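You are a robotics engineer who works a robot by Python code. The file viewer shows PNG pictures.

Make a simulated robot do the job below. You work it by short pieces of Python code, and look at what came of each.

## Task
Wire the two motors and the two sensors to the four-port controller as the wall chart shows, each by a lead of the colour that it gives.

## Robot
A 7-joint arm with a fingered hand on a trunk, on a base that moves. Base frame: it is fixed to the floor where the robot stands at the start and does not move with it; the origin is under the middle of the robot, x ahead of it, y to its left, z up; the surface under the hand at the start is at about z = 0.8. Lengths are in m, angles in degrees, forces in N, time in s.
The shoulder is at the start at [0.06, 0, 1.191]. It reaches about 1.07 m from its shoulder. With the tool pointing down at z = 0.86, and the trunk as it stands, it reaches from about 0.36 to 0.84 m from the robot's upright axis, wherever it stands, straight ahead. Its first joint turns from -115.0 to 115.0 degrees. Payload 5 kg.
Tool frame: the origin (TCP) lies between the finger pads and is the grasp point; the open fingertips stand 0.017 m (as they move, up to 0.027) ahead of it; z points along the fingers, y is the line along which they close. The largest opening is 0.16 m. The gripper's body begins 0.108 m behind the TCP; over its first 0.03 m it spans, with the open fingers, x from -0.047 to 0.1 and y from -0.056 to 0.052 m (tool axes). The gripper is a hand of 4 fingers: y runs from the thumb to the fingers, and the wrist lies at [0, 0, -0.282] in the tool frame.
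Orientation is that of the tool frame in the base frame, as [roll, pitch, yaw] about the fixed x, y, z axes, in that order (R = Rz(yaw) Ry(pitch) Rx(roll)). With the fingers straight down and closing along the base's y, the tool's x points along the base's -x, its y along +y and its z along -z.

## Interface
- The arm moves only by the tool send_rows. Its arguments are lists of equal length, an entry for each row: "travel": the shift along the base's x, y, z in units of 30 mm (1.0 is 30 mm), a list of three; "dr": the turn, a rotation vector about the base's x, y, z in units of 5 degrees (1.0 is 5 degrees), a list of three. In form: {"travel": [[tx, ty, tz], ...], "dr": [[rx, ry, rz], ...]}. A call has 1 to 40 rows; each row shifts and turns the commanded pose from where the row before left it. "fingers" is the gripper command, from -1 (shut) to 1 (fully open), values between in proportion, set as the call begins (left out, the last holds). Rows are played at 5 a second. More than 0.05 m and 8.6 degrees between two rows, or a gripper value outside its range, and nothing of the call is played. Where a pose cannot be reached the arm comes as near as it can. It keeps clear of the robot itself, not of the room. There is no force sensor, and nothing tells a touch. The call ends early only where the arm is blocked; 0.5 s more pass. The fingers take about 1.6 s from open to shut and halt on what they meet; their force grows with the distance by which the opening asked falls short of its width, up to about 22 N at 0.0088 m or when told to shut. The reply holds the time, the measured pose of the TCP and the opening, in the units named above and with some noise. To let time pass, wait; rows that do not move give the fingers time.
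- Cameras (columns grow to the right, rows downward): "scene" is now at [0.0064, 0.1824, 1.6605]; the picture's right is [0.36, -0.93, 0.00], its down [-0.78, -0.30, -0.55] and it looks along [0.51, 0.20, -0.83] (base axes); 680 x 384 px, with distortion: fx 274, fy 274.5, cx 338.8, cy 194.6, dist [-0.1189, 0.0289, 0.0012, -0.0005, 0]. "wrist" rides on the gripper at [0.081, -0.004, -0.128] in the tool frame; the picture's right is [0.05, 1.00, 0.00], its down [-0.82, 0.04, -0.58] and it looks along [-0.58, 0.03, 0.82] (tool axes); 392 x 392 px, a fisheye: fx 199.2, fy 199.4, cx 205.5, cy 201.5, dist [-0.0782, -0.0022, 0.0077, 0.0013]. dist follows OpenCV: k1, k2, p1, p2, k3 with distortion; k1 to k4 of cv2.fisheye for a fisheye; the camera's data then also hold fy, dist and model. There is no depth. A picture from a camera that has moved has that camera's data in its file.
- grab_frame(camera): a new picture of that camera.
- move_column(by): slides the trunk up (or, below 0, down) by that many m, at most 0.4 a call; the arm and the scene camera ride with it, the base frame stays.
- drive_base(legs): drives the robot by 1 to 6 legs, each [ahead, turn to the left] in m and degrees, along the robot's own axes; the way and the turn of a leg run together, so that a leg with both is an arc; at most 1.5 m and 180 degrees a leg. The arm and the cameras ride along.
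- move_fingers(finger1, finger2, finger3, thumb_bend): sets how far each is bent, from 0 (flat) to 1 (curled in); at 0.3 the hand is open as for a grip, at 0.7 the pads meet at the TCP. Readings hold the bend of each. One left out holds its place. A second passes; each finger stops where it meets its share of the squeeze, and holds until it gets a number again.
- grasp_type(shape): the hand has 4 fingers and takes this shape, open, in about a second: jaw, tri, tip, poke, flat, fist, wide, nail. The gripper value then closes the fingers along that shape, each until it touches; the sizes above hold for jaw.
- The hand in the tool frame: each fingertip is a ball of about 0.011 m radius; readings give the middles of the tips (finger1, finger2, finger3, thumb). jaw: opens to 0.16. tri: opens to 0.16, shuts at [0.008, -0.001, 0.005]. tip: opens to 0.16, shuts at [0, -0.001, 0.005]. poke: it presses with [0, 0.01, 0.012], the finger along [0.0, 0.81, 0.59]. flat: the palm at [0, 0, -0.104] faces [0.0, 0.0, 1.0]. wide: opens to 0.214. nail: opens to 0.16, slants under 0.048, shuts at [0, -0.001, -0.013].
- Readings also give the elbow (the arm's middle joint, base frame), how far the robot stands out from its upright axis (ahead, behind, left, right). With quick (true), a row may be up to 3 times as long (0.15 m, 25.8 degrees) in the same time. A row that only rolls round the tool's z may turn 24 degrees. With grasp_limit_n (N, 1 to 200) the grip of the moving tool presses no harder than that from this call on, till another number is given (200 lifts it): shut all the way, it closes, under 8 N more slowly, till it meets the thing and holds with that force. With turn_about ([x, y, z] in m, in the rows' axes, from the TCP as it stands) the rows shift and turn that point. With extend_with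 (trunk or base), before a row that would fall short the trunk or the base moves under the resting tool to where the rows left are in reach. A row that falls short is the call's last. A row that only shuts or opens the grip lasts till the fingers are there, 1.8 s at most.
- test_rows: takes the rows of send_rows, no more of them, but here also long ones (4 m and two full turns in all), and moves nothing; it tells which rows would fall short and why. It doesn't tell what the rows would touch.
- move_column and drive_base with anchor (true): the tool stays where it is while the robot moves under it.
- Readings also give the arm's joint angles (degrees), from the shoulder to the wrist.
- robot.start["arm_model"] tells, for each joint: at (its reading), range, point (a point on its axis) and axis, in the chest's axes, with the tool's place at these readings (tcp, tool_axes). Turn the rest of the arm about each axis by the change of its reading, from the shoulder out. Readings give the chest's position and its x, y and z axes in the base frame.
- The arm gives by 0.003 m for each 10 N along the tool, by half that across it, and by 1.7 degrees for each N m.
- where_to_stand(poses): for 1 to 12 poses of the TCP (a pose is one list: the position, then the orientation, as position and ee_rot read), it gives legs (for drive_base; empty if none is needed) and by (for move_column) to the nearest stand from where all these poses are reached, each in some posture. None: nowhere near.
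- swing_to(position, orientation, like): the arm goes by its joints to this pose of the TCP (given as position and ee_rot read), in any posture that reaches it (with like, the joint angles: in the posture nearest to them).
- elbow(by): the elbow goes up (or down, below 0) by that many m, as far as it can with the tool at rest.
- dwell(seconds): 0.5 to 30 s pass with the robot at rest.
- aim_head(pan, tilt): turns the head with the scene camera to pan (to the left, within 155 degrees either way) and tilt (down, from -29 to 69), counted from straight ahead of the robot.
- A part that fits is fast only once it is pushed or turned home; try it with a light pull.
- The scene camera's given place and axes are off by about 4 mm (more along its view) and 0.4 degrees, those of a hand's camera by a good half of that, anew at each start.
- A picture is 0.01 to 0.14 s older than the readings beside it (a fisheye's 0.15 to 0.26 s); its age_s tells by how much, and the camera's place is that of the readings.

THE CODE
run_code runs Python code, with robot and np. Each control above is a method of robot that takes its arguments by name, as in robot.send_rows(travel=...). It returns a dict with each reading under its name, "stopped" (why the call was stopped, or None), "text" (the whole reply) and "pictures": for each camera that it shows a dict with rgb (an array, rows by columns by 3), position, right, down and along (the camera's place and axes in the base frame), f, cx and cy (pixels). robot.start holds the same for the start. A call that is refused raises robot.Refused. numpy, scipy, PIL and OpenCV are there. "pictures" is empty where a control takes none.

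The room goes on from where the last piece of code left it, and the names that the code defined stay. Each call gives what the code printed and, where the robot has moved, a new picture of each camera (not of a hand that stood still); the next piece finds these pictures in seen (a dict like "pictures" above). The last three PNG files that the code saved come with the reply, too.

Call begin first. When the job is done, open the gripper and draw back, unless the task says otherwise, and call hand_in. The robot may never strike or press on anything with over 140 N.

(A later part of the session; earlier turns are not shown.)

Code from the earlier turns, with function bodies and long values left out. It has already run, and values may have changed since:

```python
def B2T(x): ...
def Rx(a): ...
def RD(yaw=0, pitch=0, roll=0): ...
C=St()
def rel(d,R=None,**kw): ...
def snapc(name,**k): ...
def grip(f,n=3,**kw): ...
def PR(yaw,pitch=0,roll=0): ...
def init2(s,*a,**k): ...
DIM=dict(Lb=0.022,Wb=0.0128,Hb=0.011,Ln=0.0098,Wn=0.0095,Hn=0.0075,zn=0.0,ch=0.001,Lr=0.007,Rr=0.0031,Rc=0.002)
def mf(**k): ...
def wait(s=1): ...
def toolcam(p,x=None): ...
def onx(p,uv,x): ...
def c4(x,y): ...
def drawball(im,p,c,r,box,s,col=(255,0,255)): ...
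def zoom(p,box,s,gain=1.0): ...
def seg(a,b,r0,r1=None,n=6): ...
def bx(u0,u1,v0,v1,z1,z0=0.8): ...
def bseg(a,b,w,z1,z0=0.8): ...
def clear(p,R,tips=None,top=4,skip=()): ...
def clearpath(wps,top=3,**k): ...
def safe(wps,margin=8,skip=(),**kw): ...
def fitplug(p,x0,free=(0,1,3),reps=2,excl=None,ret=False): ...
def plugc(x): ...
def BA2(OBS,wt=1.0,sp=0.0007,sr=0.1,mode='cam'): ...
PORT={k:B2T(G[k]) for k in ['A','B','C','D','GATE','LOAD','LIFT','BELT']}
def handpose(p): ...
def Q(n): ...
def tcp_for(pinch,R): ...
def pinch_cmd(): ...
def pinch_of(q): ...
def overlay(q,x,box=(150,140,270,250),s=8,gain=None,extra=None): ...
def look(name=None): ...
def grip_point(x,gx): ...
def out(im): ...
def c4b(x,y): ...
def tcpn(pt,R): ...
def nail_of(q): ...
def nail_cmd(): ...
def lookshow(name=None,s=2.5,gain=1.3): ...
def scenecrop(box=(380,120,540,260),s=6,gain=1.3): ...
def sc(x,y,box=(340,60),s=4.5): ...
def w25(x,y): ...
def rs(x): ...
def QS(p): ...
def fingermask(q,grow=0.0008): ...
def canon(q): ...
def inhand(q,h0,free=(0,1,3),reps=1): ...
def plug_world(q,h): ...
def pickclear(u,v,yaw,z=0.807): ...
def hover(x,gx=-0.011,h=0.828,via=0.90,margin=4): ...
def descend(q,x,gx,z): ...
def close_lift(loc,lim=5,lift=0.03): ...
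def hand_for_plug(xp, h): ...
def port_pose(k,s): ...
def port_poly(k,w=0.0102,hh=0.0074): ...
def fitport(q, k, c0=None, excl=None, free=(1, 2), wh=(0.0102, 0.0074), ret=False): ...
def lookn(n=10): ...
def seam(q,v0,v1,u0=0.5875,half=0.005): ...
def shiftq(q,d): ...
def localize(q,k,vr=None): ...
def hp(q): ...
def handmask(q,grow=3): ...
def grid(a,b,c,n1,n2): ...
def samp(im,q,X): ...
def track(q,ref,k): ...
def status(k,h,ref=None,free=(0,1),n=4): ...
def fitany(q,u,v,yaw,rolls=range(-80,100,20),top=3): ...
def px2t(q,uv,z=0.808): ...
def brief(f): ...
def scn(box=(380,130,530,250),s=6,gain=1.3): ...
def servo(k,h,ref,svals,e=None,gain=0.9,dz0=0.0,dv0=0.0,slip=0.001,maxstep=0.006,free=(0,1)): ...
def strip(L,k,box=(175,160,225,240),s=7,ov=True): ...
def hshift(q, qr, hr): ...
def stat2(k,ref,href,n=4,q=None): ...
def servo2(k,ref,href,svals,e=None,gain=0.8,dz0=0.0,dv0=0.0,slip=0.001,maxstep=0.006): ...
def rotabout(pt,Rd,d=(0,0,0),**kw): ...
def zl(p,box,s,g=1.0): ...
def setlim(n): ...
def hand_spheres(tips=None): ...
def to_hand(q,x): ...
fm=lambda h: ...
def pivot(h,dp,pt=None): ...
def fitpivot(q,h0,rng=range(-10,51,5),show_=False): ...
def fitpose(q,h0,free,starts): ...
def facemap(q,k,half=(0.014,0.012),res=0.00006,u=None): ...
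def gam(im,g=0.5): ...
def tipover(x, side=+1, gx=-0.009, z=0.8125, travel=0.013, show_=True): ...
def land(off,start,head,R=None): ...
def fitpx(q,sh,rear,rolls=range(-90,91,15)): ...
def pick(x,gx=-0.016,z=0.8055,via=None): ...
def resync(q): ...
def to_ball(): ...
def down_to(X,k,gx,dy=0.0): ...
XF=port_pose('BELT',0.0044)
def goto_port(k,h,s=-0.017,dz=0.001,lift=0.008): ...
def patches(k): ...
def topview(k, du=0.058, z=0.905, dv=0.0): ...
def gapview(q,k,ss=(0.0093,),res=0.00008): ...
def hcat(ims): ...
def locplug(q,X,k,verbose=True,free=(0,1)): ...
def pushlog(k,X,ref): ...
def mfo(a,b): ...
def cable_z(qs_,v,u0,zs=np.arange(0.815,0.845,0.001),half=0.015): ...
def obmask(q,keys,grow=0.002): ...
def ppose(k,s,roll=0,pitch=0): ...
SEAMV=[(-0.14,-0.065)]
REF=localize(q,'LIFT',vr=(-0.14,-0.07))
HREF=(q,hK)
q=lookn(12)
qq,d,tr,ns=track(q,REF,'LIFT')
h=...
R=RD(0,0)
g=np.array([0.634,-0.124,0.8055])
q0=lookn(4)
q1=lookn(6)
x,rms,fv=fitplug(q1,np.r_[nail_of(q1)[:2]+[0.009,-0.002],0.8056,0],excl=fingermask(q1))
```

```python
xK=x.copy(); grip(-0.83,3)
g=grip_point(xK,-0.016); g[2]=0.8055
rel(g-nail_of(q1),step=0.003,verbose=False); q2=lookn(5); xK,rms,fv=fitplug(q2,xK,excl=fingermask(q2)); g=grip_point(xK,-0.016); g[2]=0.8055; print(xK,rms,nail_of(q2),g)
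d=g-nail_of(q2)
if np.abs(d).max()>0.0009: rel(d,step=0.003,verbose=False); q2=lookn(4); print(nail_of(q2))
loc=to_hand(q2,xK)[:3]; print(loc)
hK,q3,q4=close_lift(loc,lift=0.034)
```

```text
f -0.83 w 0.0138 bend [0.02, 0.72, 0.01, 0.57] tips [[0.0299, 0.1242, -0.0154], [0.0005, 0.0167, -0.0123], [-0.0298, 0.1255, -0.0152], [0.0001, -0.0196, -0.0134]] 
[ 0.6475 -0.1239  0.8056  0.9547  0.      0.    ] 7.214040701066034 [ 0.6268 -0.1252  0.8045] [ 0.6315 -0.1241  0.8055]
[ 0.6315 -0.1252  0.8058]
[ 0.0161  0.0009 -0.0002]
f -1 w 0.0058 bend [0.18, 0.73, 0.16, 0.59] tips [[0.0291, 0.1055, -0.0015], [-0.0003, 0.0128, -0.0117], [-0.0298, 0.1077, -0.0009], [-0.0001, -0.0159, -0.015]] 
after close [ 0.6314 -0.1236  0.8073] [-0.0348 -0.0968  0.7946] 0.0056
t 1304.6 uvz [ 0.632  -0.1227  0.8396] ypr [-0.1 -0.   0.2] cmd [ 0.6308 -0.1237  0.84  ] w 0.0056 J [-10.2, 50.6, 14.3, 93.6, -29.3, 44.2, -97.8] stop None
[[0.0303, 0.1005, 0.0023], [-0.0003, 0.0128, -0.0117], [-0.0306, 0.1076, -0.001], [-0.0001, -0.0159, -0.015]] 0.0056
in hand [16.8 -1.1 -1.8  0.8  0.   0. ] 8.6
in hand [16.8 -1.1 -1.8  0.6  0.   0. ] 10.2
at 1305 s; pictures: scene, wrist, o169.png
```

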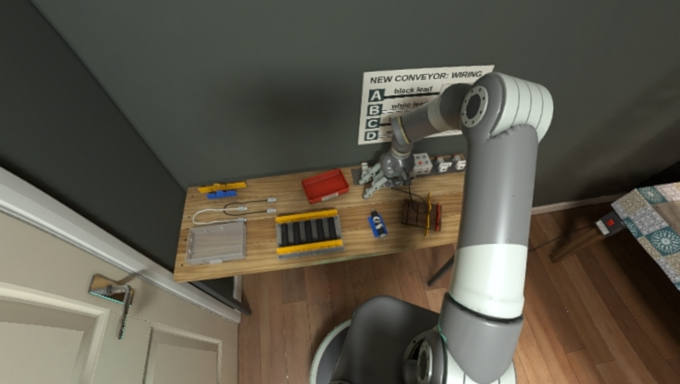

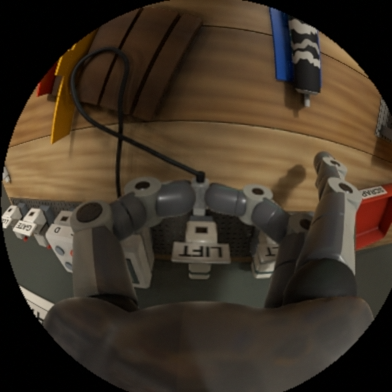

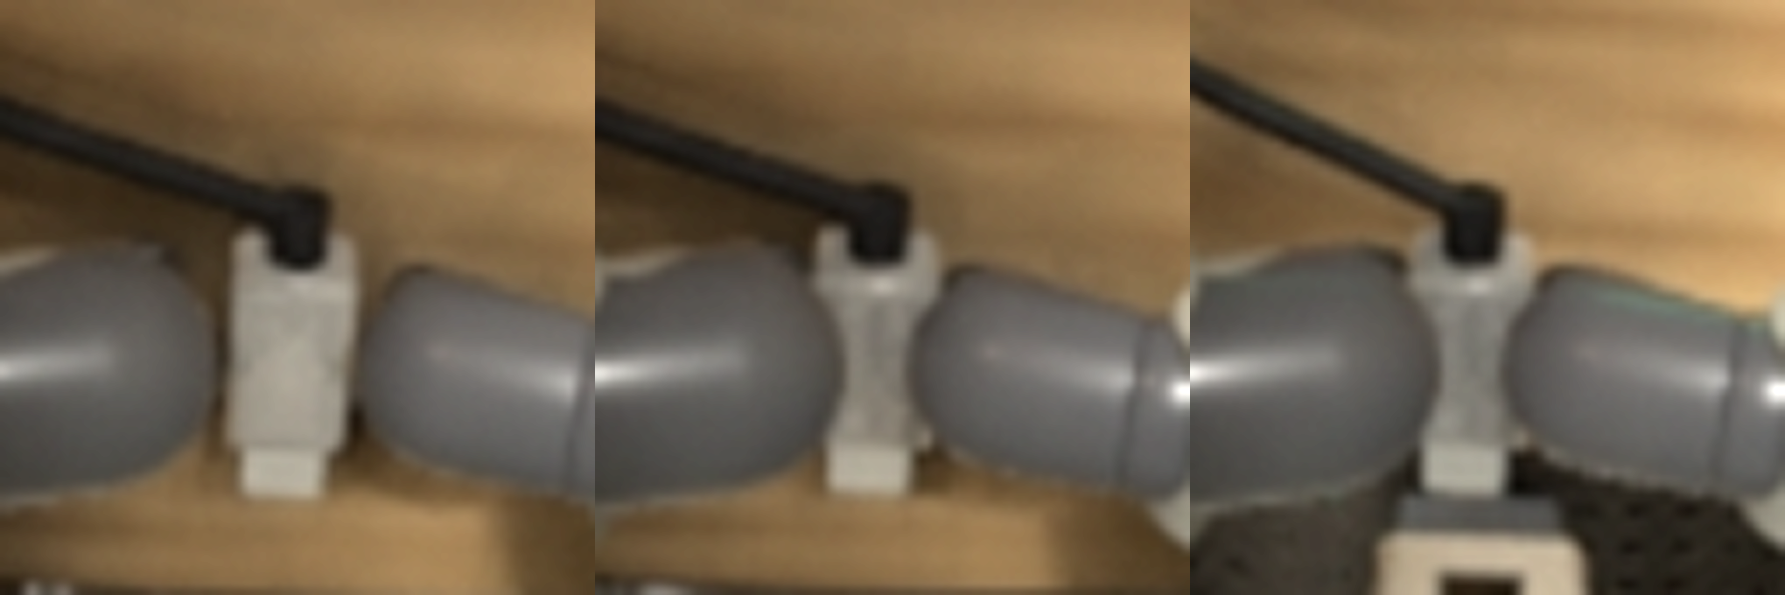

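```python
def align(k,ref,href,s=-0.002,tol=0.00045,n=6,dz0=0.0,dv0=0.0,gain=0.65):
    L=[]; q,h2,e=stat2(k,ref,href)
    for i in range(n):
        ee=e-[s,dv0,dz0]
        if abs(ee[0])<0.0012 and np.abs(ee[1:]).max()<tol: break
        d=-ee*[1 if abs(ee[0])>0.0012 else 0,gain,gain]; d[0]=min(d[0],0.006); d[1:][np.abs(ee[1:])<0.00025]=0
        rel(d,step=0.002,verbose=False); q,h2,e=stat2(k,ref,href)
    return [(q,h2,e)]
def advance(k,ref,href,smax,step=0.0015,maxlag=0.004,n=8,slip=0.0008,corr=0.5):
    L=[]; q,h0,e=stat2(k,ref,href); lag0=(q['hand'][0]-B2T(C.p))[0]
    for i in range(n):
        d=np.r_[step,-e[1:]*corr*(np.abs(e[1:])>0.0005)]
        rel(d,step=0.002,verbose=False); q,h2,e=stat2(k,ref,href); L.append((q,h2,e))
        if h0[0]-h2[0]>slip: print('slip'); break
        if e[0]>=smax: print('reached'); break
        if lag0-(q['hand'][0]-B2T(C.p))[0]>maxlag: print('lag'); break
    return L
def to_fixture(h,vr=(-0.07,0.0)):
    global SEAMV,REF,HREF
    tp,Rp=hand_for_plug(port_pose('BELT',-0.012),h); cur=B2T(C.p); z=max(cur[2],0.865)
    safe([([cur[0],cur[1],z],None,0.008),([tp[0]-0.004,tp[1],z],Rp,0.012),(tp,Rp,0.005)],margin=1)
    grip(-1,3,grasp_limit_n=9)
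    q=lookn(10); SEAMV=[vr]; REF=localize(q,'BELT',vr=vr)
    h2,rms,fv=inhand(q,h,free=(1,2,3),reps=2); print(fm(h2),rms); HREF=(q,h2)
    return q,h2
q,hK2=to_fixture(hK)
L=align('BELT',REF,HREF,dz0=0.0002)
out(hcat([overlay(REF,plug_world(REF,hK2),box=(170,155,230,235),extra=[port_poly('BELT')]),overlay(L[-1][0],plug_world(L[-1][0],L[-1][1]),box=(170,155,230,235),extra=[port_poly('BELT')])]))
```

```text
clear [(8.0, 'f3', 'BELTlab'), (11.9, 'f3', 'BELT')]
t 1309.1 uvz [ 0.6398 -0.0456  0.8381] ypr [-1.1 -0.   0.1] cmd [ 0.6411 -0.0457  0.8379] w 0.0055 J [-17.9, 50.9, 14.3, 93.2, -29.5, 44.4, -89.1] stop None
f -1 w 0.0047 bend [0.26, 0.73, 0.21, 0.6] tips [[0.0297, 0.0964, 0.0041], [-0.0003, 0.0128, -0.0117], [-0.0299, 0.1006, 0.0014], [-0.0001, -0.0159, -0.015]] 
localize d [0.15 0.06 0.34] seam sd 0.06
[16.8 -0.8 -2.4  0.8  0.   0. ] 11.069516372993235
s -12.3 dv 0.0 dz 0.1 | h [16.8 -0.9] 1.4 | lag [-0.3 -0.1  0.8] | trk [0.2 0.1 0.3] 0.3 w 0.0043
s -7.2 dv -0.5 dz -0.1 | h [16.7 -0.9] 4.9 | lag [-1.  -0.7  0.5] | trk [-0.4  0.2  0.7] 2.6 w 0.0043
s -1.1 dv -0.3 dz 0.6 | h [16.7 -0.9] 5.0 | lag [-0.1 -0.8  1. ] | trk [-0.6 -0.3  1. ] 2.4 w 0.0043
at 1314 s; pictures: scene, wrist, o170.png
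```

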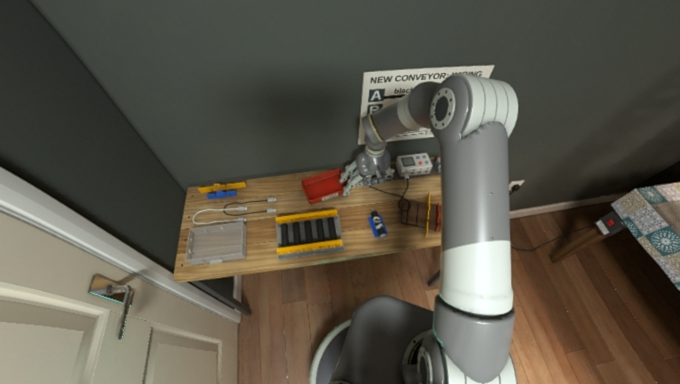

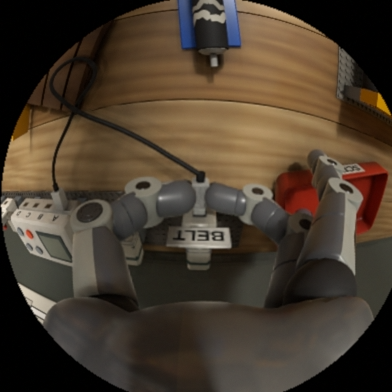

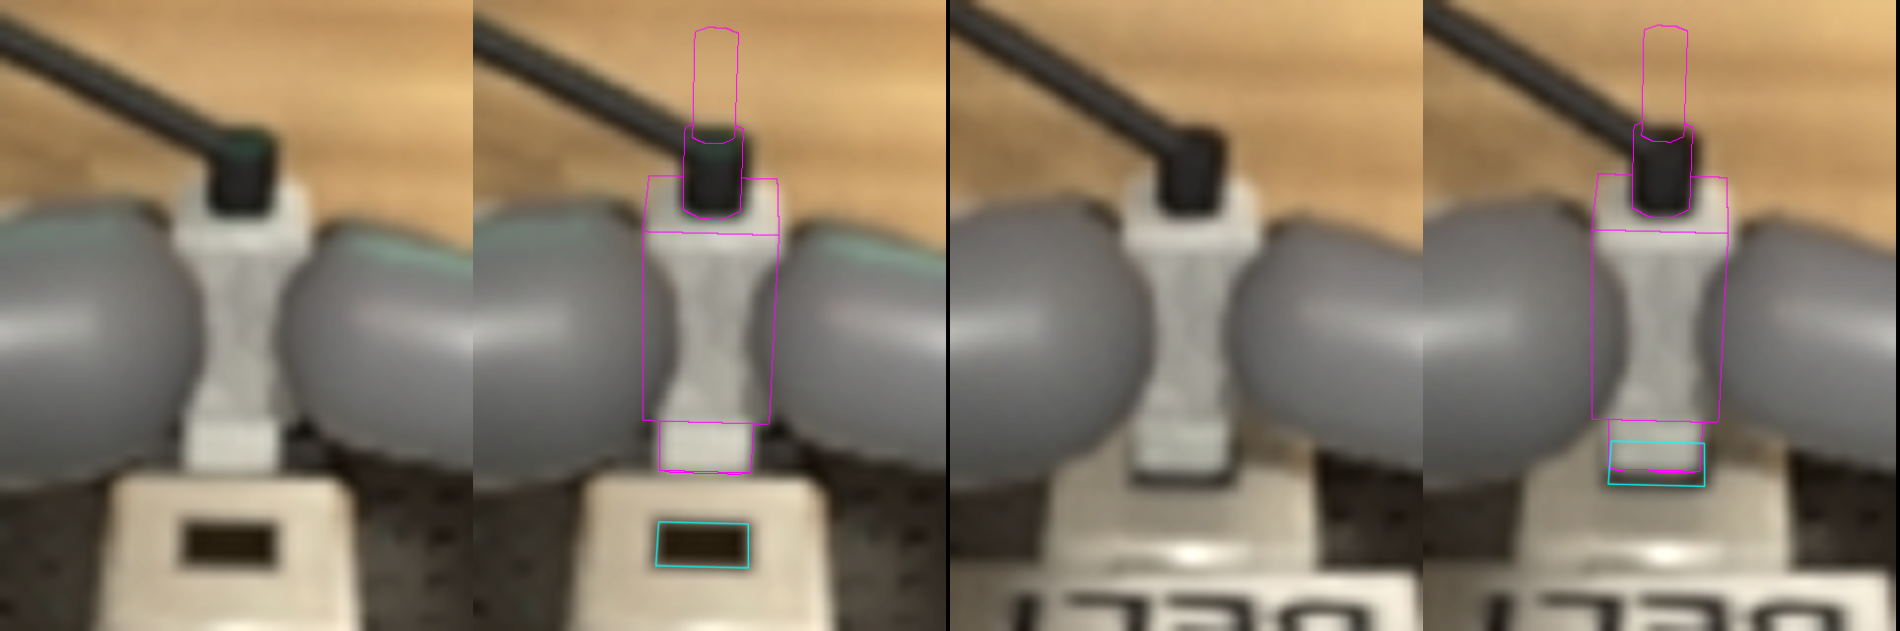

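```python
L=advance('BELT',REF,HREF,0.0042,maxlag=0.003); out(strip(L,'BELT'))
```

```text
s -1.1 dv -0.3 dz 0.7 | h [16.6 -0.9] 4.9 | lag [-0.1 -0.8  1.1] | trk [-0.6 -0.3  1.1] 2.5 w 0.0043
s 0.1 dv -0.4 dz 0.5 | h [16.7 -0.9] 3.9 | lag [-0.4 -0.9  1.3] | trk [ 0.5 -0.   0.2] 2.5 w 0.0048
s 0.8 dv -0.1 dz 0.4 | h [16.5 -0.9] 5.9 | lag [-1.  -0.6  1.2] | trk [-0.1  0.7  1.5] 3.3 w 0.0049
s 2.4 dv -0.1 dz 0.3 | h [16.5 -0.9] 5.0 | lag [-0.9 -0.6  1.2] | trk [ 0.3 -0.2 -0.1] 3.2 w 0.005
s 2.8 dv -0.1 dz 0.4 | h [16.4 -0.9] 6.4 | lag [-1.9 -0.6  1.3] | trk [0.4 0.3 0.3] 2.8 w 0.005
s 3.1 dv -0.0 dz 0.4 | h [16.4 -0.9] 5.8 | lag [-3.1 -0.6  1.2] | trk [-0.2  0.4  0.5] 2.7 w 0.005
lag
at 1319 s; pictures: scene, wrist, o171.png
```

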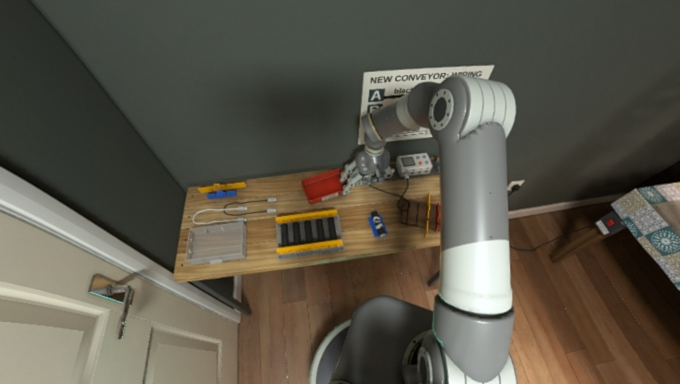

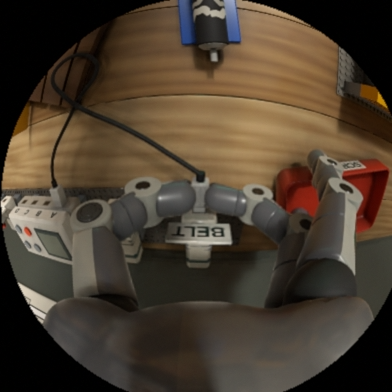

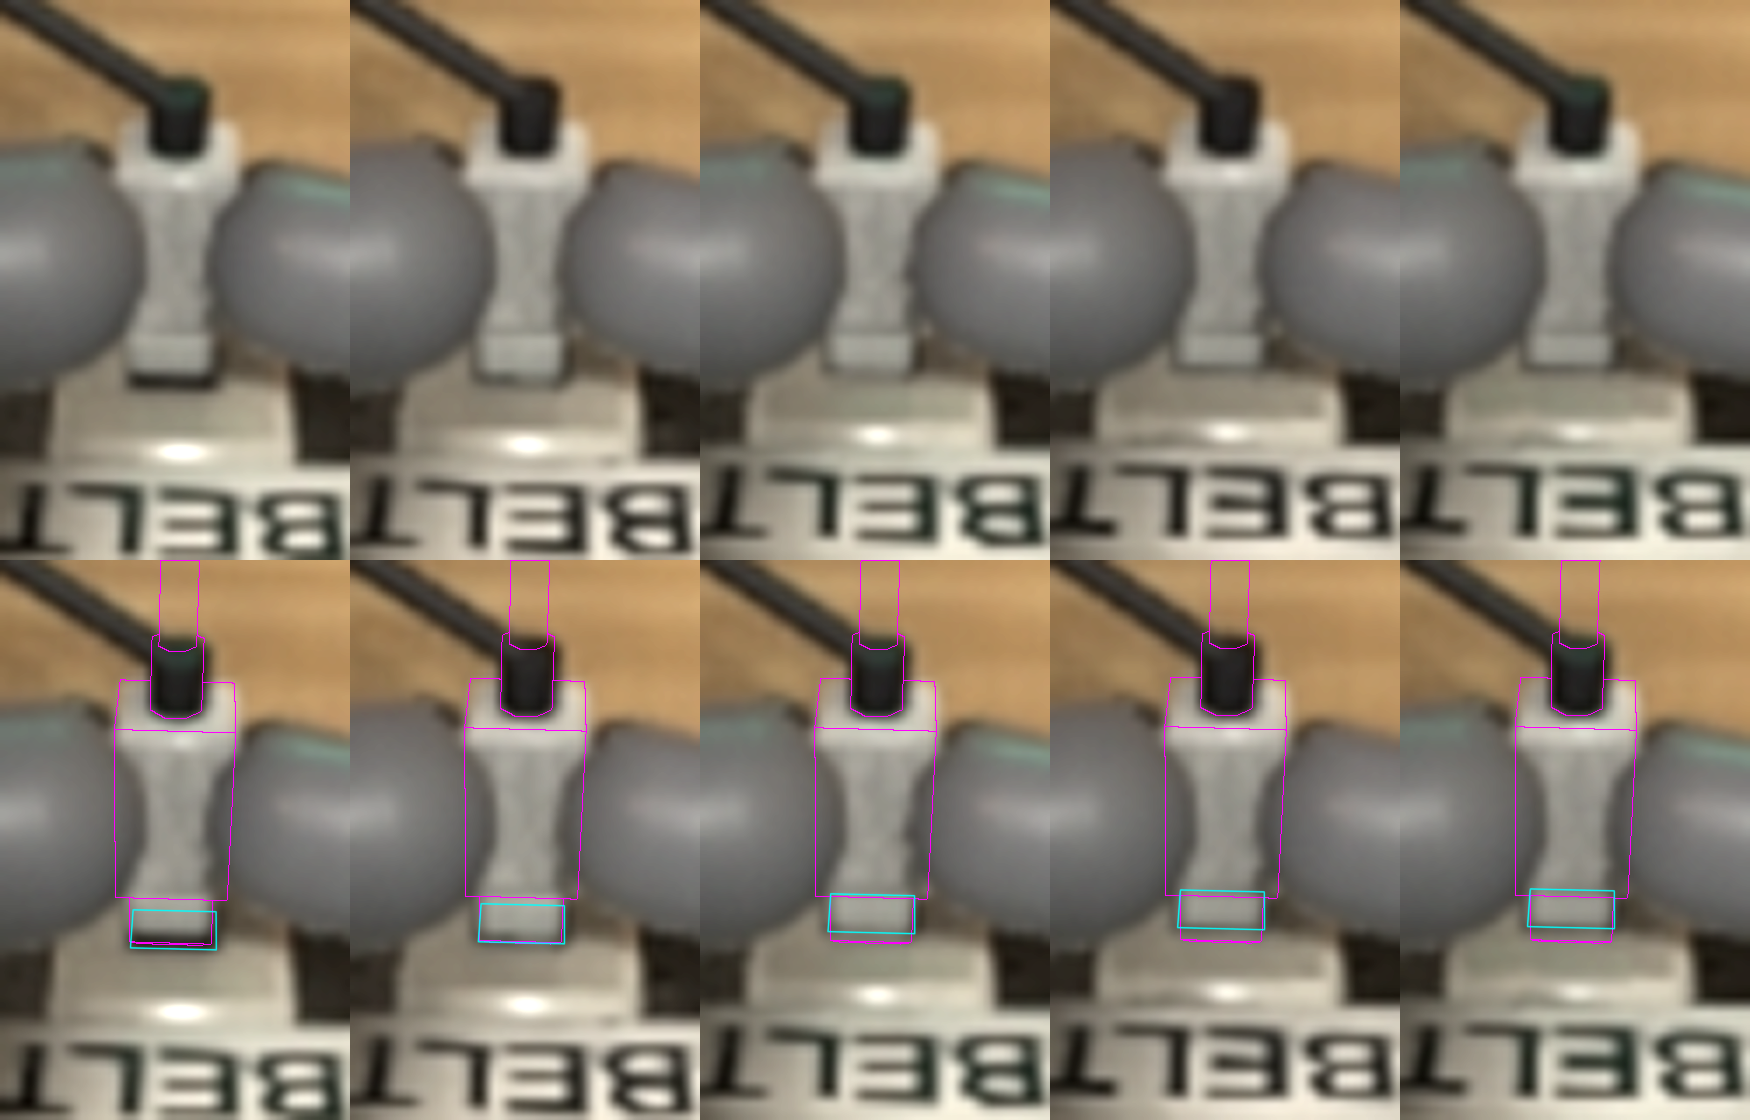

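```python
grip(-1,3,grasp_limit_n=13); q,h2,e=stat2('BELT',REF,HREF); L=[(q,h2,e)]
def rock(k,ref,href,seq,smax,axis=Rx):
    L=[]; pt=PORT[k]+(B2T(C.p)-Q(snapc('t',n=1))['hand'][0])*[0,1,1]
    tot=0
    for a,du in seq:
        rotabout(pt,axis(a),d=(du,0,0),dstep=2,step=0.002); tot+=a
        q,h2,e=stat2(k,ref,href); L.append((q,h2,e))
        if e[0]>=smax or href[1][0]-h2[0]>0.0015: break
    if tot: rotabout(pt,axis(-tot),dstep=2,step=0.002); L.append(stat2(k,ref,href))
    return L
L+=rock('BELT',REF,HREF,[(2,0.0004),(-4,0.0004),(4,0.0003),(-4,0.0)],0.0043); out(strip(L[-5:],'BELT'))
```

```text
f -1 w 0.0047 bend [0.27, 0.73, 0.27, 0.6] tips [[0.0299, 0.0949, 0.0041], [-0.0002, 0.0128, -0.0122], [-0.0298, 0.0948, 0.0036], [-0.0001, -0.0159, -0.015]] 
s 3.1 dv -0.1 dz 0.5 | h [16.3 -0.9] 5.6 | lag [-3.  -0.6  1.3] | trk [-0.2  0.5  0.5] 3.1 w 0.0047
s 3.8 dv -0.0 dz 0.5 | h [16.1 -0.8] 6.5 | lag [-2.5 -0.6  1.3] | trk [ 0.3 -0.4  0.1] 2.8 w 0.0044
s 4.4 dv 0.3 dz 0.6 | h [14.3 -0.9] 6.6 | lag [-0.6 -0.2  1.5] | trk [-0.6 -0.2  0.7] 3.2 w 0.0043
s 4.4 dv 0.3 dz 0.7 | h [14.3 -0.9] 6.8 | lag [-0.5 -0.2  1.5] | trk [-0.1 -0.4  0.3] 2.6 w 0.0038
at 1324 s; pictures: scene, wrist, o172.png
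```

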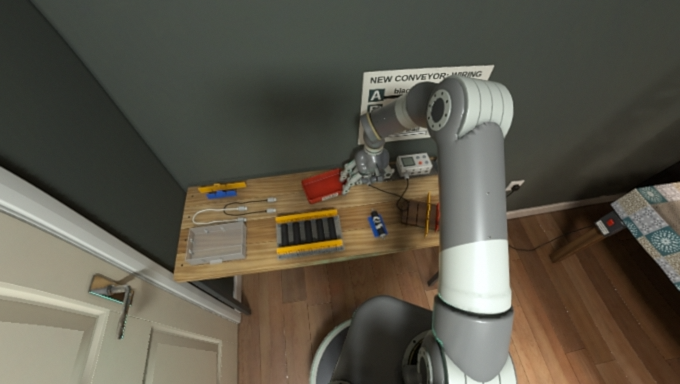

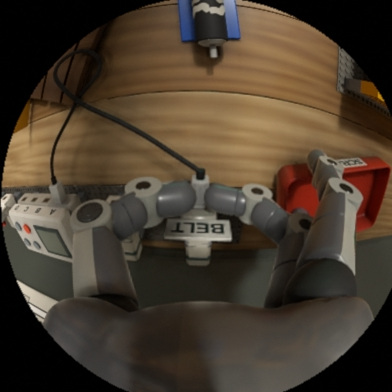

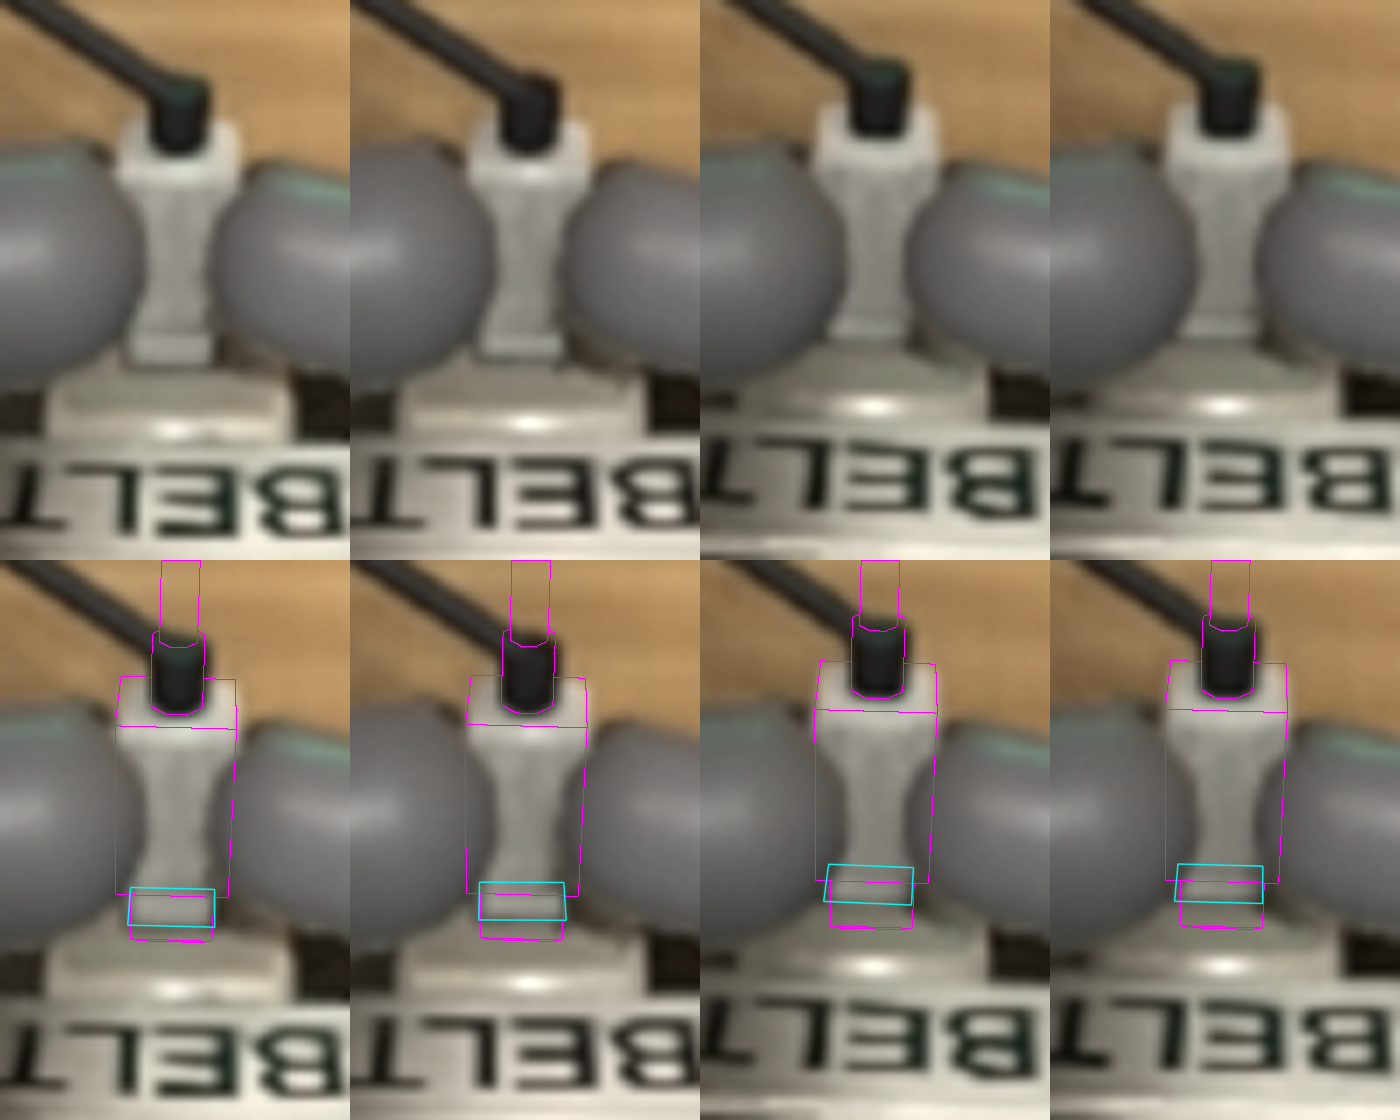

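```python
grip(-0.85,4); q0=lookn(6); qq,d,tr,ns=track(q0,REF,'BELT')
x,rms,fv=fitplug(qq,XF,free=(0,1,3),excl=fingermask(q0)); print(x-XF,rms)
out(overlay(qq,x,box=(170,150,230,230),extra=[port_poly('BELT')]))
if rms<14 and np.abs(x-XF)[:2].max()<0.0025:
    to_ball(); q1=down_to(XF,'BELT',-0.018); out(overlay(q1,XF,box=(170,150,240,240),extra=[port_poly('BELT')]))
```

```text
f -0.85 w 0.0112 bend [0.06, 0.72, 0.01, 0.58] tips [[0.0303, 0.118, -0.0089], [0.0006, 0.0155, -0.0112], [-0.0301, 0.125, -0.0145], [0.0001, -0.0189, -0.0137]] 
[ 0.001  -0.0002  0.     -1.4754  0.      0.    ] 10.489348412140435
f -0.78 w 0.0158 bend [0.01, 0.71, 0.01, 0.56] tips [[0.0302, 0.1251, -0.0155], [0.0002, 0.0192, -0.0111], [-0.0301, 0.125, -0.0145], [-0.0005, -0.0227, -0.0145]] 
clear [(18.8, 'thtip', 'BELTlab'), (19.7, 'f2tip', 'BELTlab')]
t 1331.3 uvz [ 0.6109 -0.0477  0.9241] ypr [-0.7 21.8  0.1] cmd [ 0.61  -0.047  0.925] w 0.0159 J [-19.8, 29.7, 9.2, 120.9, -26.9, 10.0, -71.5] stop None
f -0.72 w 0.0234 bend [0.01, 0.64, 0.02, 0.64] tips [[0.0302, 0.1251, -0.0155], [0.0, 0.0221, 0.0061], [-0.0306, 0.1238, -0.0143], [-0.0001, -0.0239, 0.0042]] 
{'finger3': 1.0, 'finger2': 0.64, 'thumb_bend': 0.64, 'finger1': 0.0} w 0.141 bend [0.0, 0.64, 0.27, 0.64] tips [[0.0293, 0.1263, -0.0174], [0.0, 0.0221, 0.0061], [-0.0296, 0.0947, 0.0054], [0.0002, -0.0247, 0.0042]] 
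curled after 3 [0.0, 0.64, 1.0, 0.64] [[0.0293, 0.1263, -0.0174], [0.0, 0.0221, 0.0061], [-0.0299, -0.0248, -0.0525], [0.0002, -0.0247, 0.0042]]
clear [(20.6, 'thtip', 'BELTlab'), (21.4, 'f2tip', 'BELTlab')]
t 1350.5 uvz [ 0.6457 -0.0451  0.8664] ypr [-0.3 21.7  0. ] cmd [ 0.6463 -0.0466  0.8662] w 0.1411 J [-24.2, 40.1, 4.8, 113.6, -27.2, 5.9, -68.6] stop None
locplug d [-0.1 -0.9 -1. ] e [-1.4 -0.9  0. ] seam -0.4 0.06 rms 11.4
[-2.1 -0.3  9.1]
locplug d [-0.1 -0.  -1.1] e [-1.7 -0.   0. ] seam -0.4 0.02 rms 9.7
[-1.2  0.   2. ]
locplug d [ 0.2 -1.2 -0.8] e [-1.  -1.2  0. ] seam 0.0 0.07 rms 9.6
[-0.9  0.1 -0.3]
at 1355 s; pictures: scene, wrist, o173.png, o174.png
```

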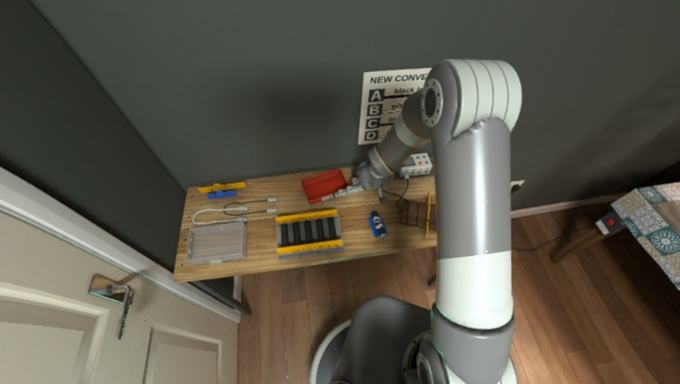

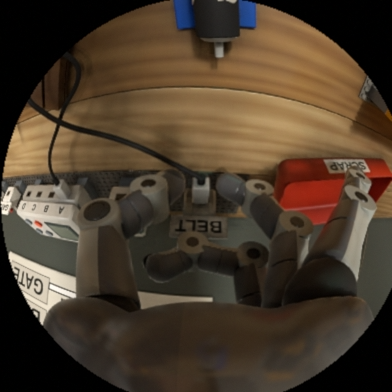

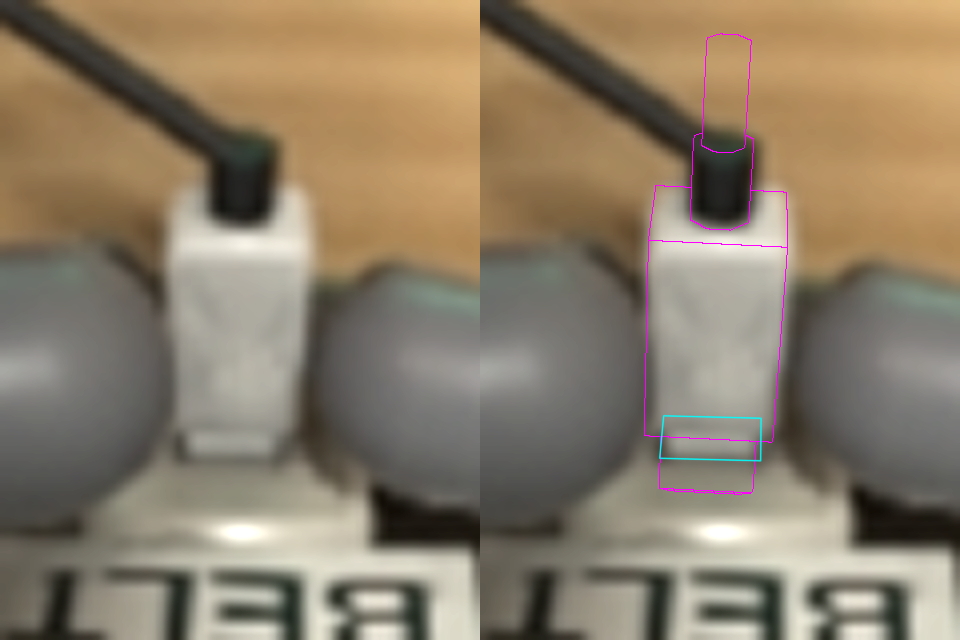

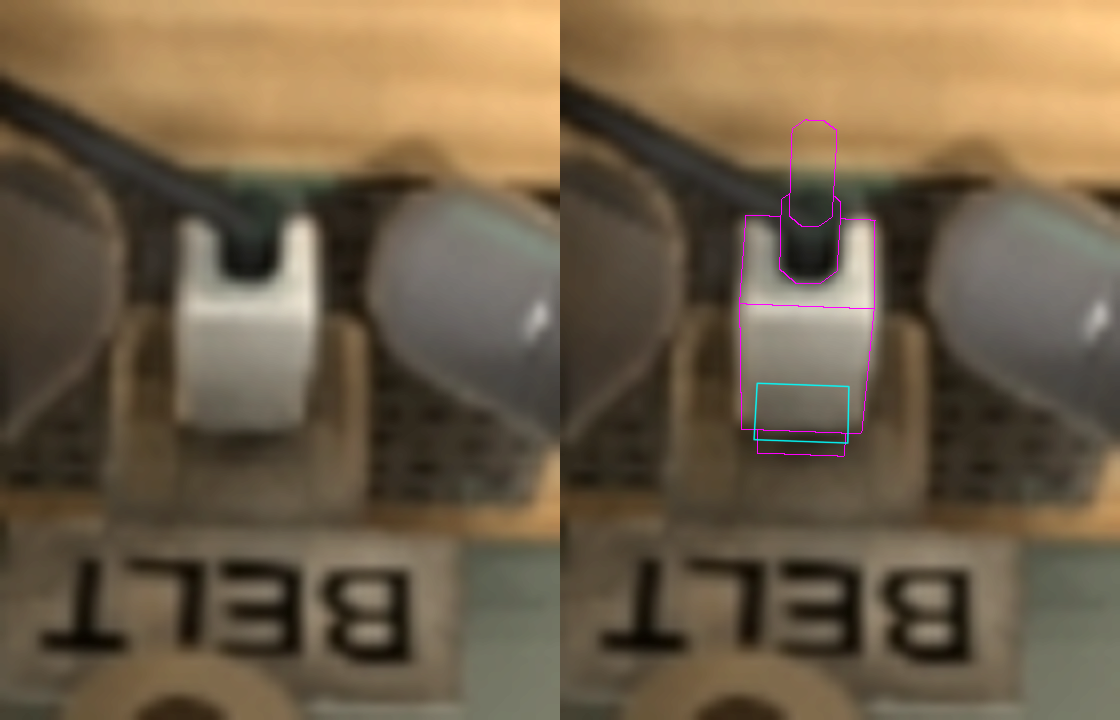

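```python
rel([0.0012,0,0],step=0.002,verbose=False); setlim(200)
mf(finger2=0.76,thumb_bend=0.68); wait(1)
q=lookn(10); qq=locplug(q,XF,'BELT'); hB=to_hand(qq,XF); print(fm(hB),(pinch_of(qq)-XF[:3])*1e3,(qq['hand'][0]-B2T(C.p))*1e3)
out(overlay(qq,XF,box=(170,150,240,240),extra=[port_poly('BELT')]))
```

```text
lim 200 [0.0, 0.64, 1.0, 0.64] [[0.0293, 0.1263, -0.0174], [0.0, 0.0221, 0.0061], [-0.0299, -0.0248, -0.0525], [0.0002, -0.0247, 0.0042]]
{'finger2': 0.76, 'thumb_bend': 0.68} w 0.1322 bend [0.0, 0.69, 1.0, 0.68] tips [[0.0293, 0.1263, -0.0174], [-0.0004, 0.0149, 0.004], [-0.0299, -0.0248, -0.0525], [0.0002, -0.016, 0.0045]] 
w 0.1322 bend [0.0, 0.69, 1.0, 0.68] tips [[0.0293, 0.1263, -0.0174], [-0.0004, 0.0149, 0.004], [-0.0299, -0.0248, -0.0525], [0.0002, -0.016, 0.0045]]
locplug d [-0.3  2.1  2.4] e [3.2 2.1 0. ] seam 0.3 0.07 rms 11.7
[ 15.8  -2.5 -14.9   0.2 -21.8  -0. ] [-18.1903   2.1462   2.8755] [-0.8008  2.5362  2.7949]
at 1360 s; pictures: scene, wrist, o175.png
```

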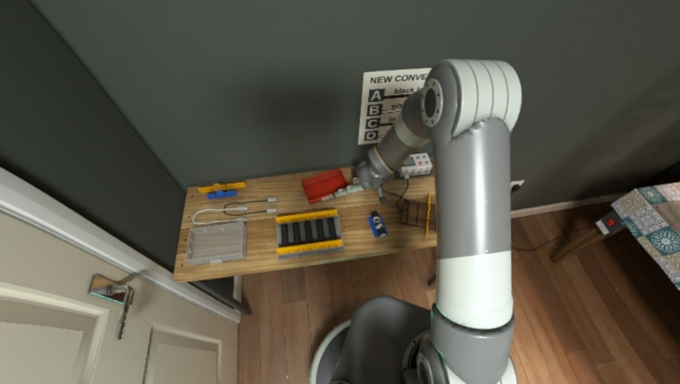

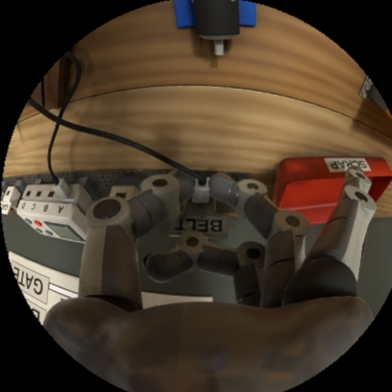

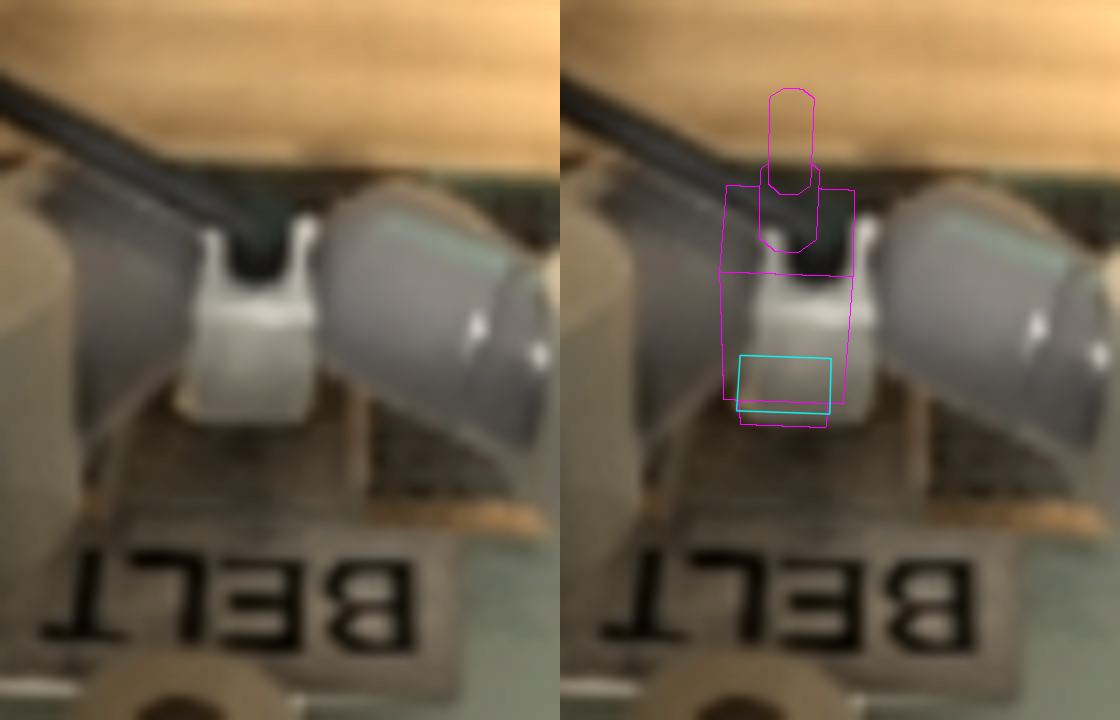

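```python
qq,d,tr,ns=track(q,q1,'BELT'); print(d,tr,ns,(pinch_of(qq)-XF[:3])*1e3,(qq['hand'][0]-B2T(C.p))*1e3)
h0=to_hand(qq,XF); print(fm(h0))
def edgefit(q,h0,pts,free=(1,3,4),prior=(1,2,3)):
    pass
c=canon(q)
ims=[]
for dy,yaw,pit in ((0,0,0),(0.0002,-2.5,-3)):
    h=h0.copy(); h[1]+=dy; h[3]+=yaw; h[4]+=pit; ims.append(overlay(c,h,box=(180,165,225,215),s=14))
out(np.vstack(ims))
```

```text
[ 0.0004 -0.0001 -0.0005] 3.348716335663187 2 [-17.4674  -0.0669  -0.0371] [-0.078   0.3232 -0.1177]
[ 16.2  -0.3 -12.    0.2 -21.8  -0. ]
at 1360 s; pictures: o176.png
```

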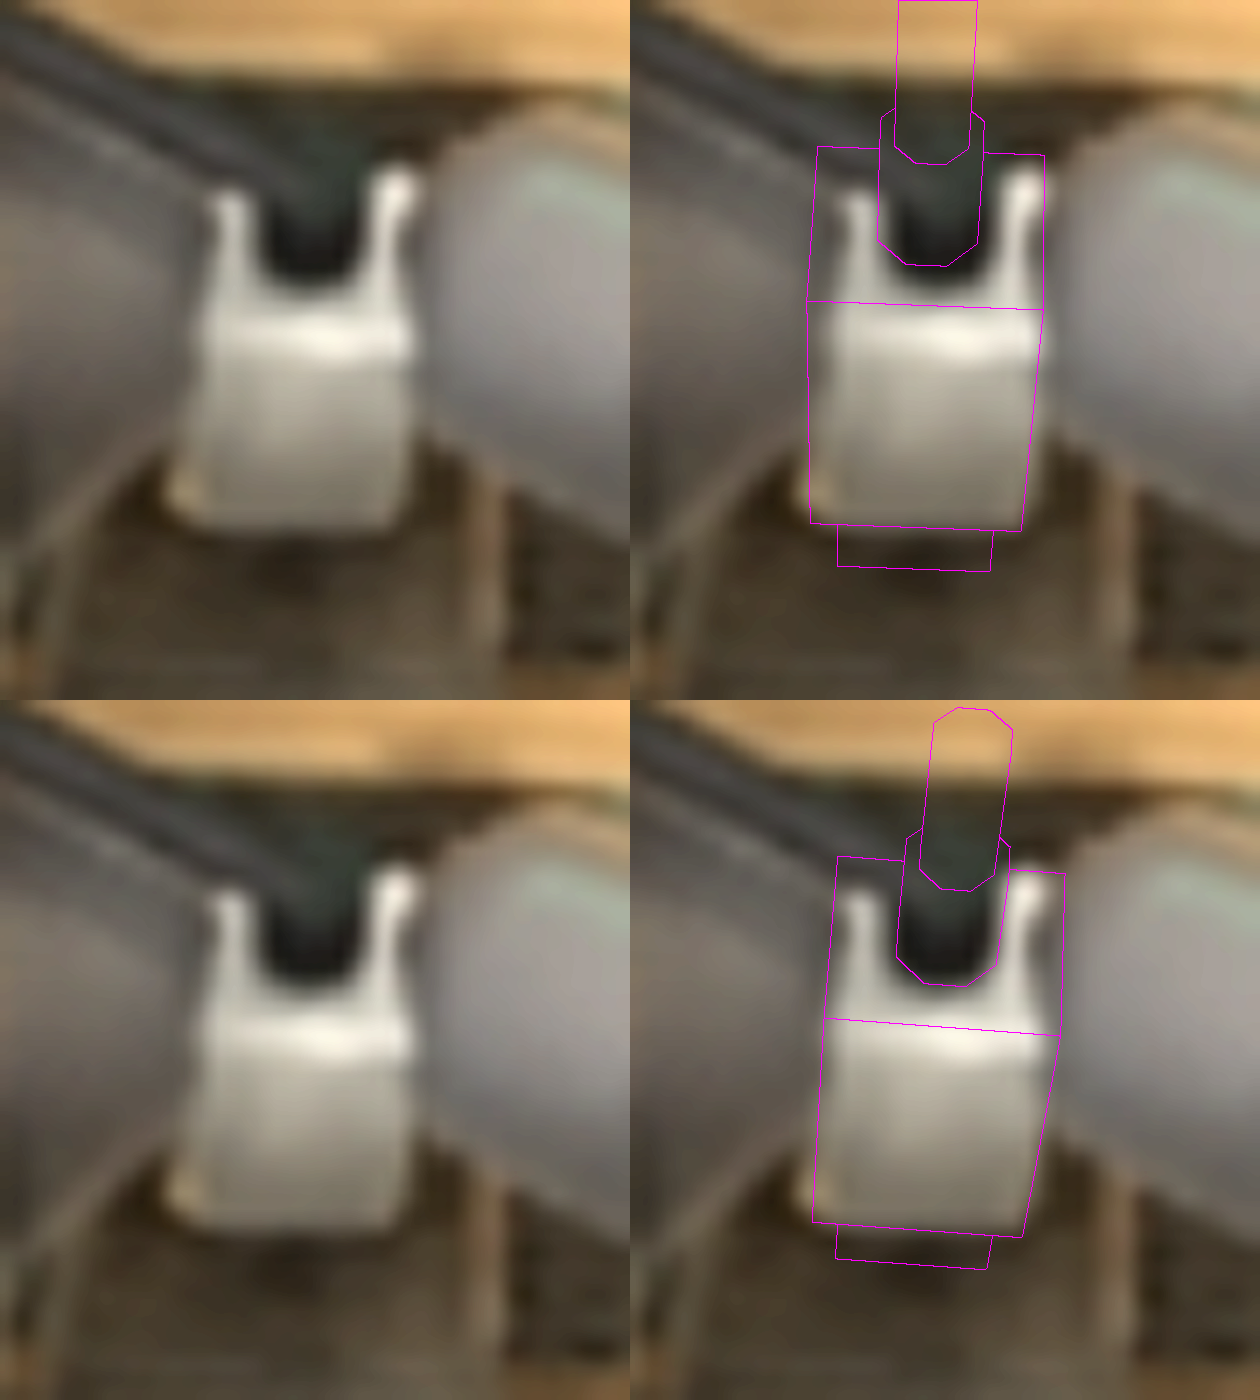

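```python
hB=np.array([0.0162,0.0,-0.012,-0.5,-24,0]); qB=q
rel([-0.004,0,0],step=0.002,verbose=False); qa=lookn(6); rel([-0.006,0,0],step=0.002,verbose=False); qb=lookn(6)
rel([-0.018,0,0.012],step=0.004,verbose=False); qc=lookn(10); print(C.last['fingertips'])
out(np.vstack([hcat([zoom(k,(180,165,225,215),10,1.5) for k in(qB,qa,qb,qc)]),hcat([overlay(canon(k),hB,box=(180,165,225,215),s=10)[:,450:] for k in(qB,qa,qb,qc)])]))
```

```text
[[0.0293, 0.1263, -0.0174], [-0.0004, 0.0149, 0.004], [-0.0299, -0.0248, -0.0525], [-0.0001, -0.0155, 0.0044]]
at 1364 s; pictures: scene, wrist, o177.png
```

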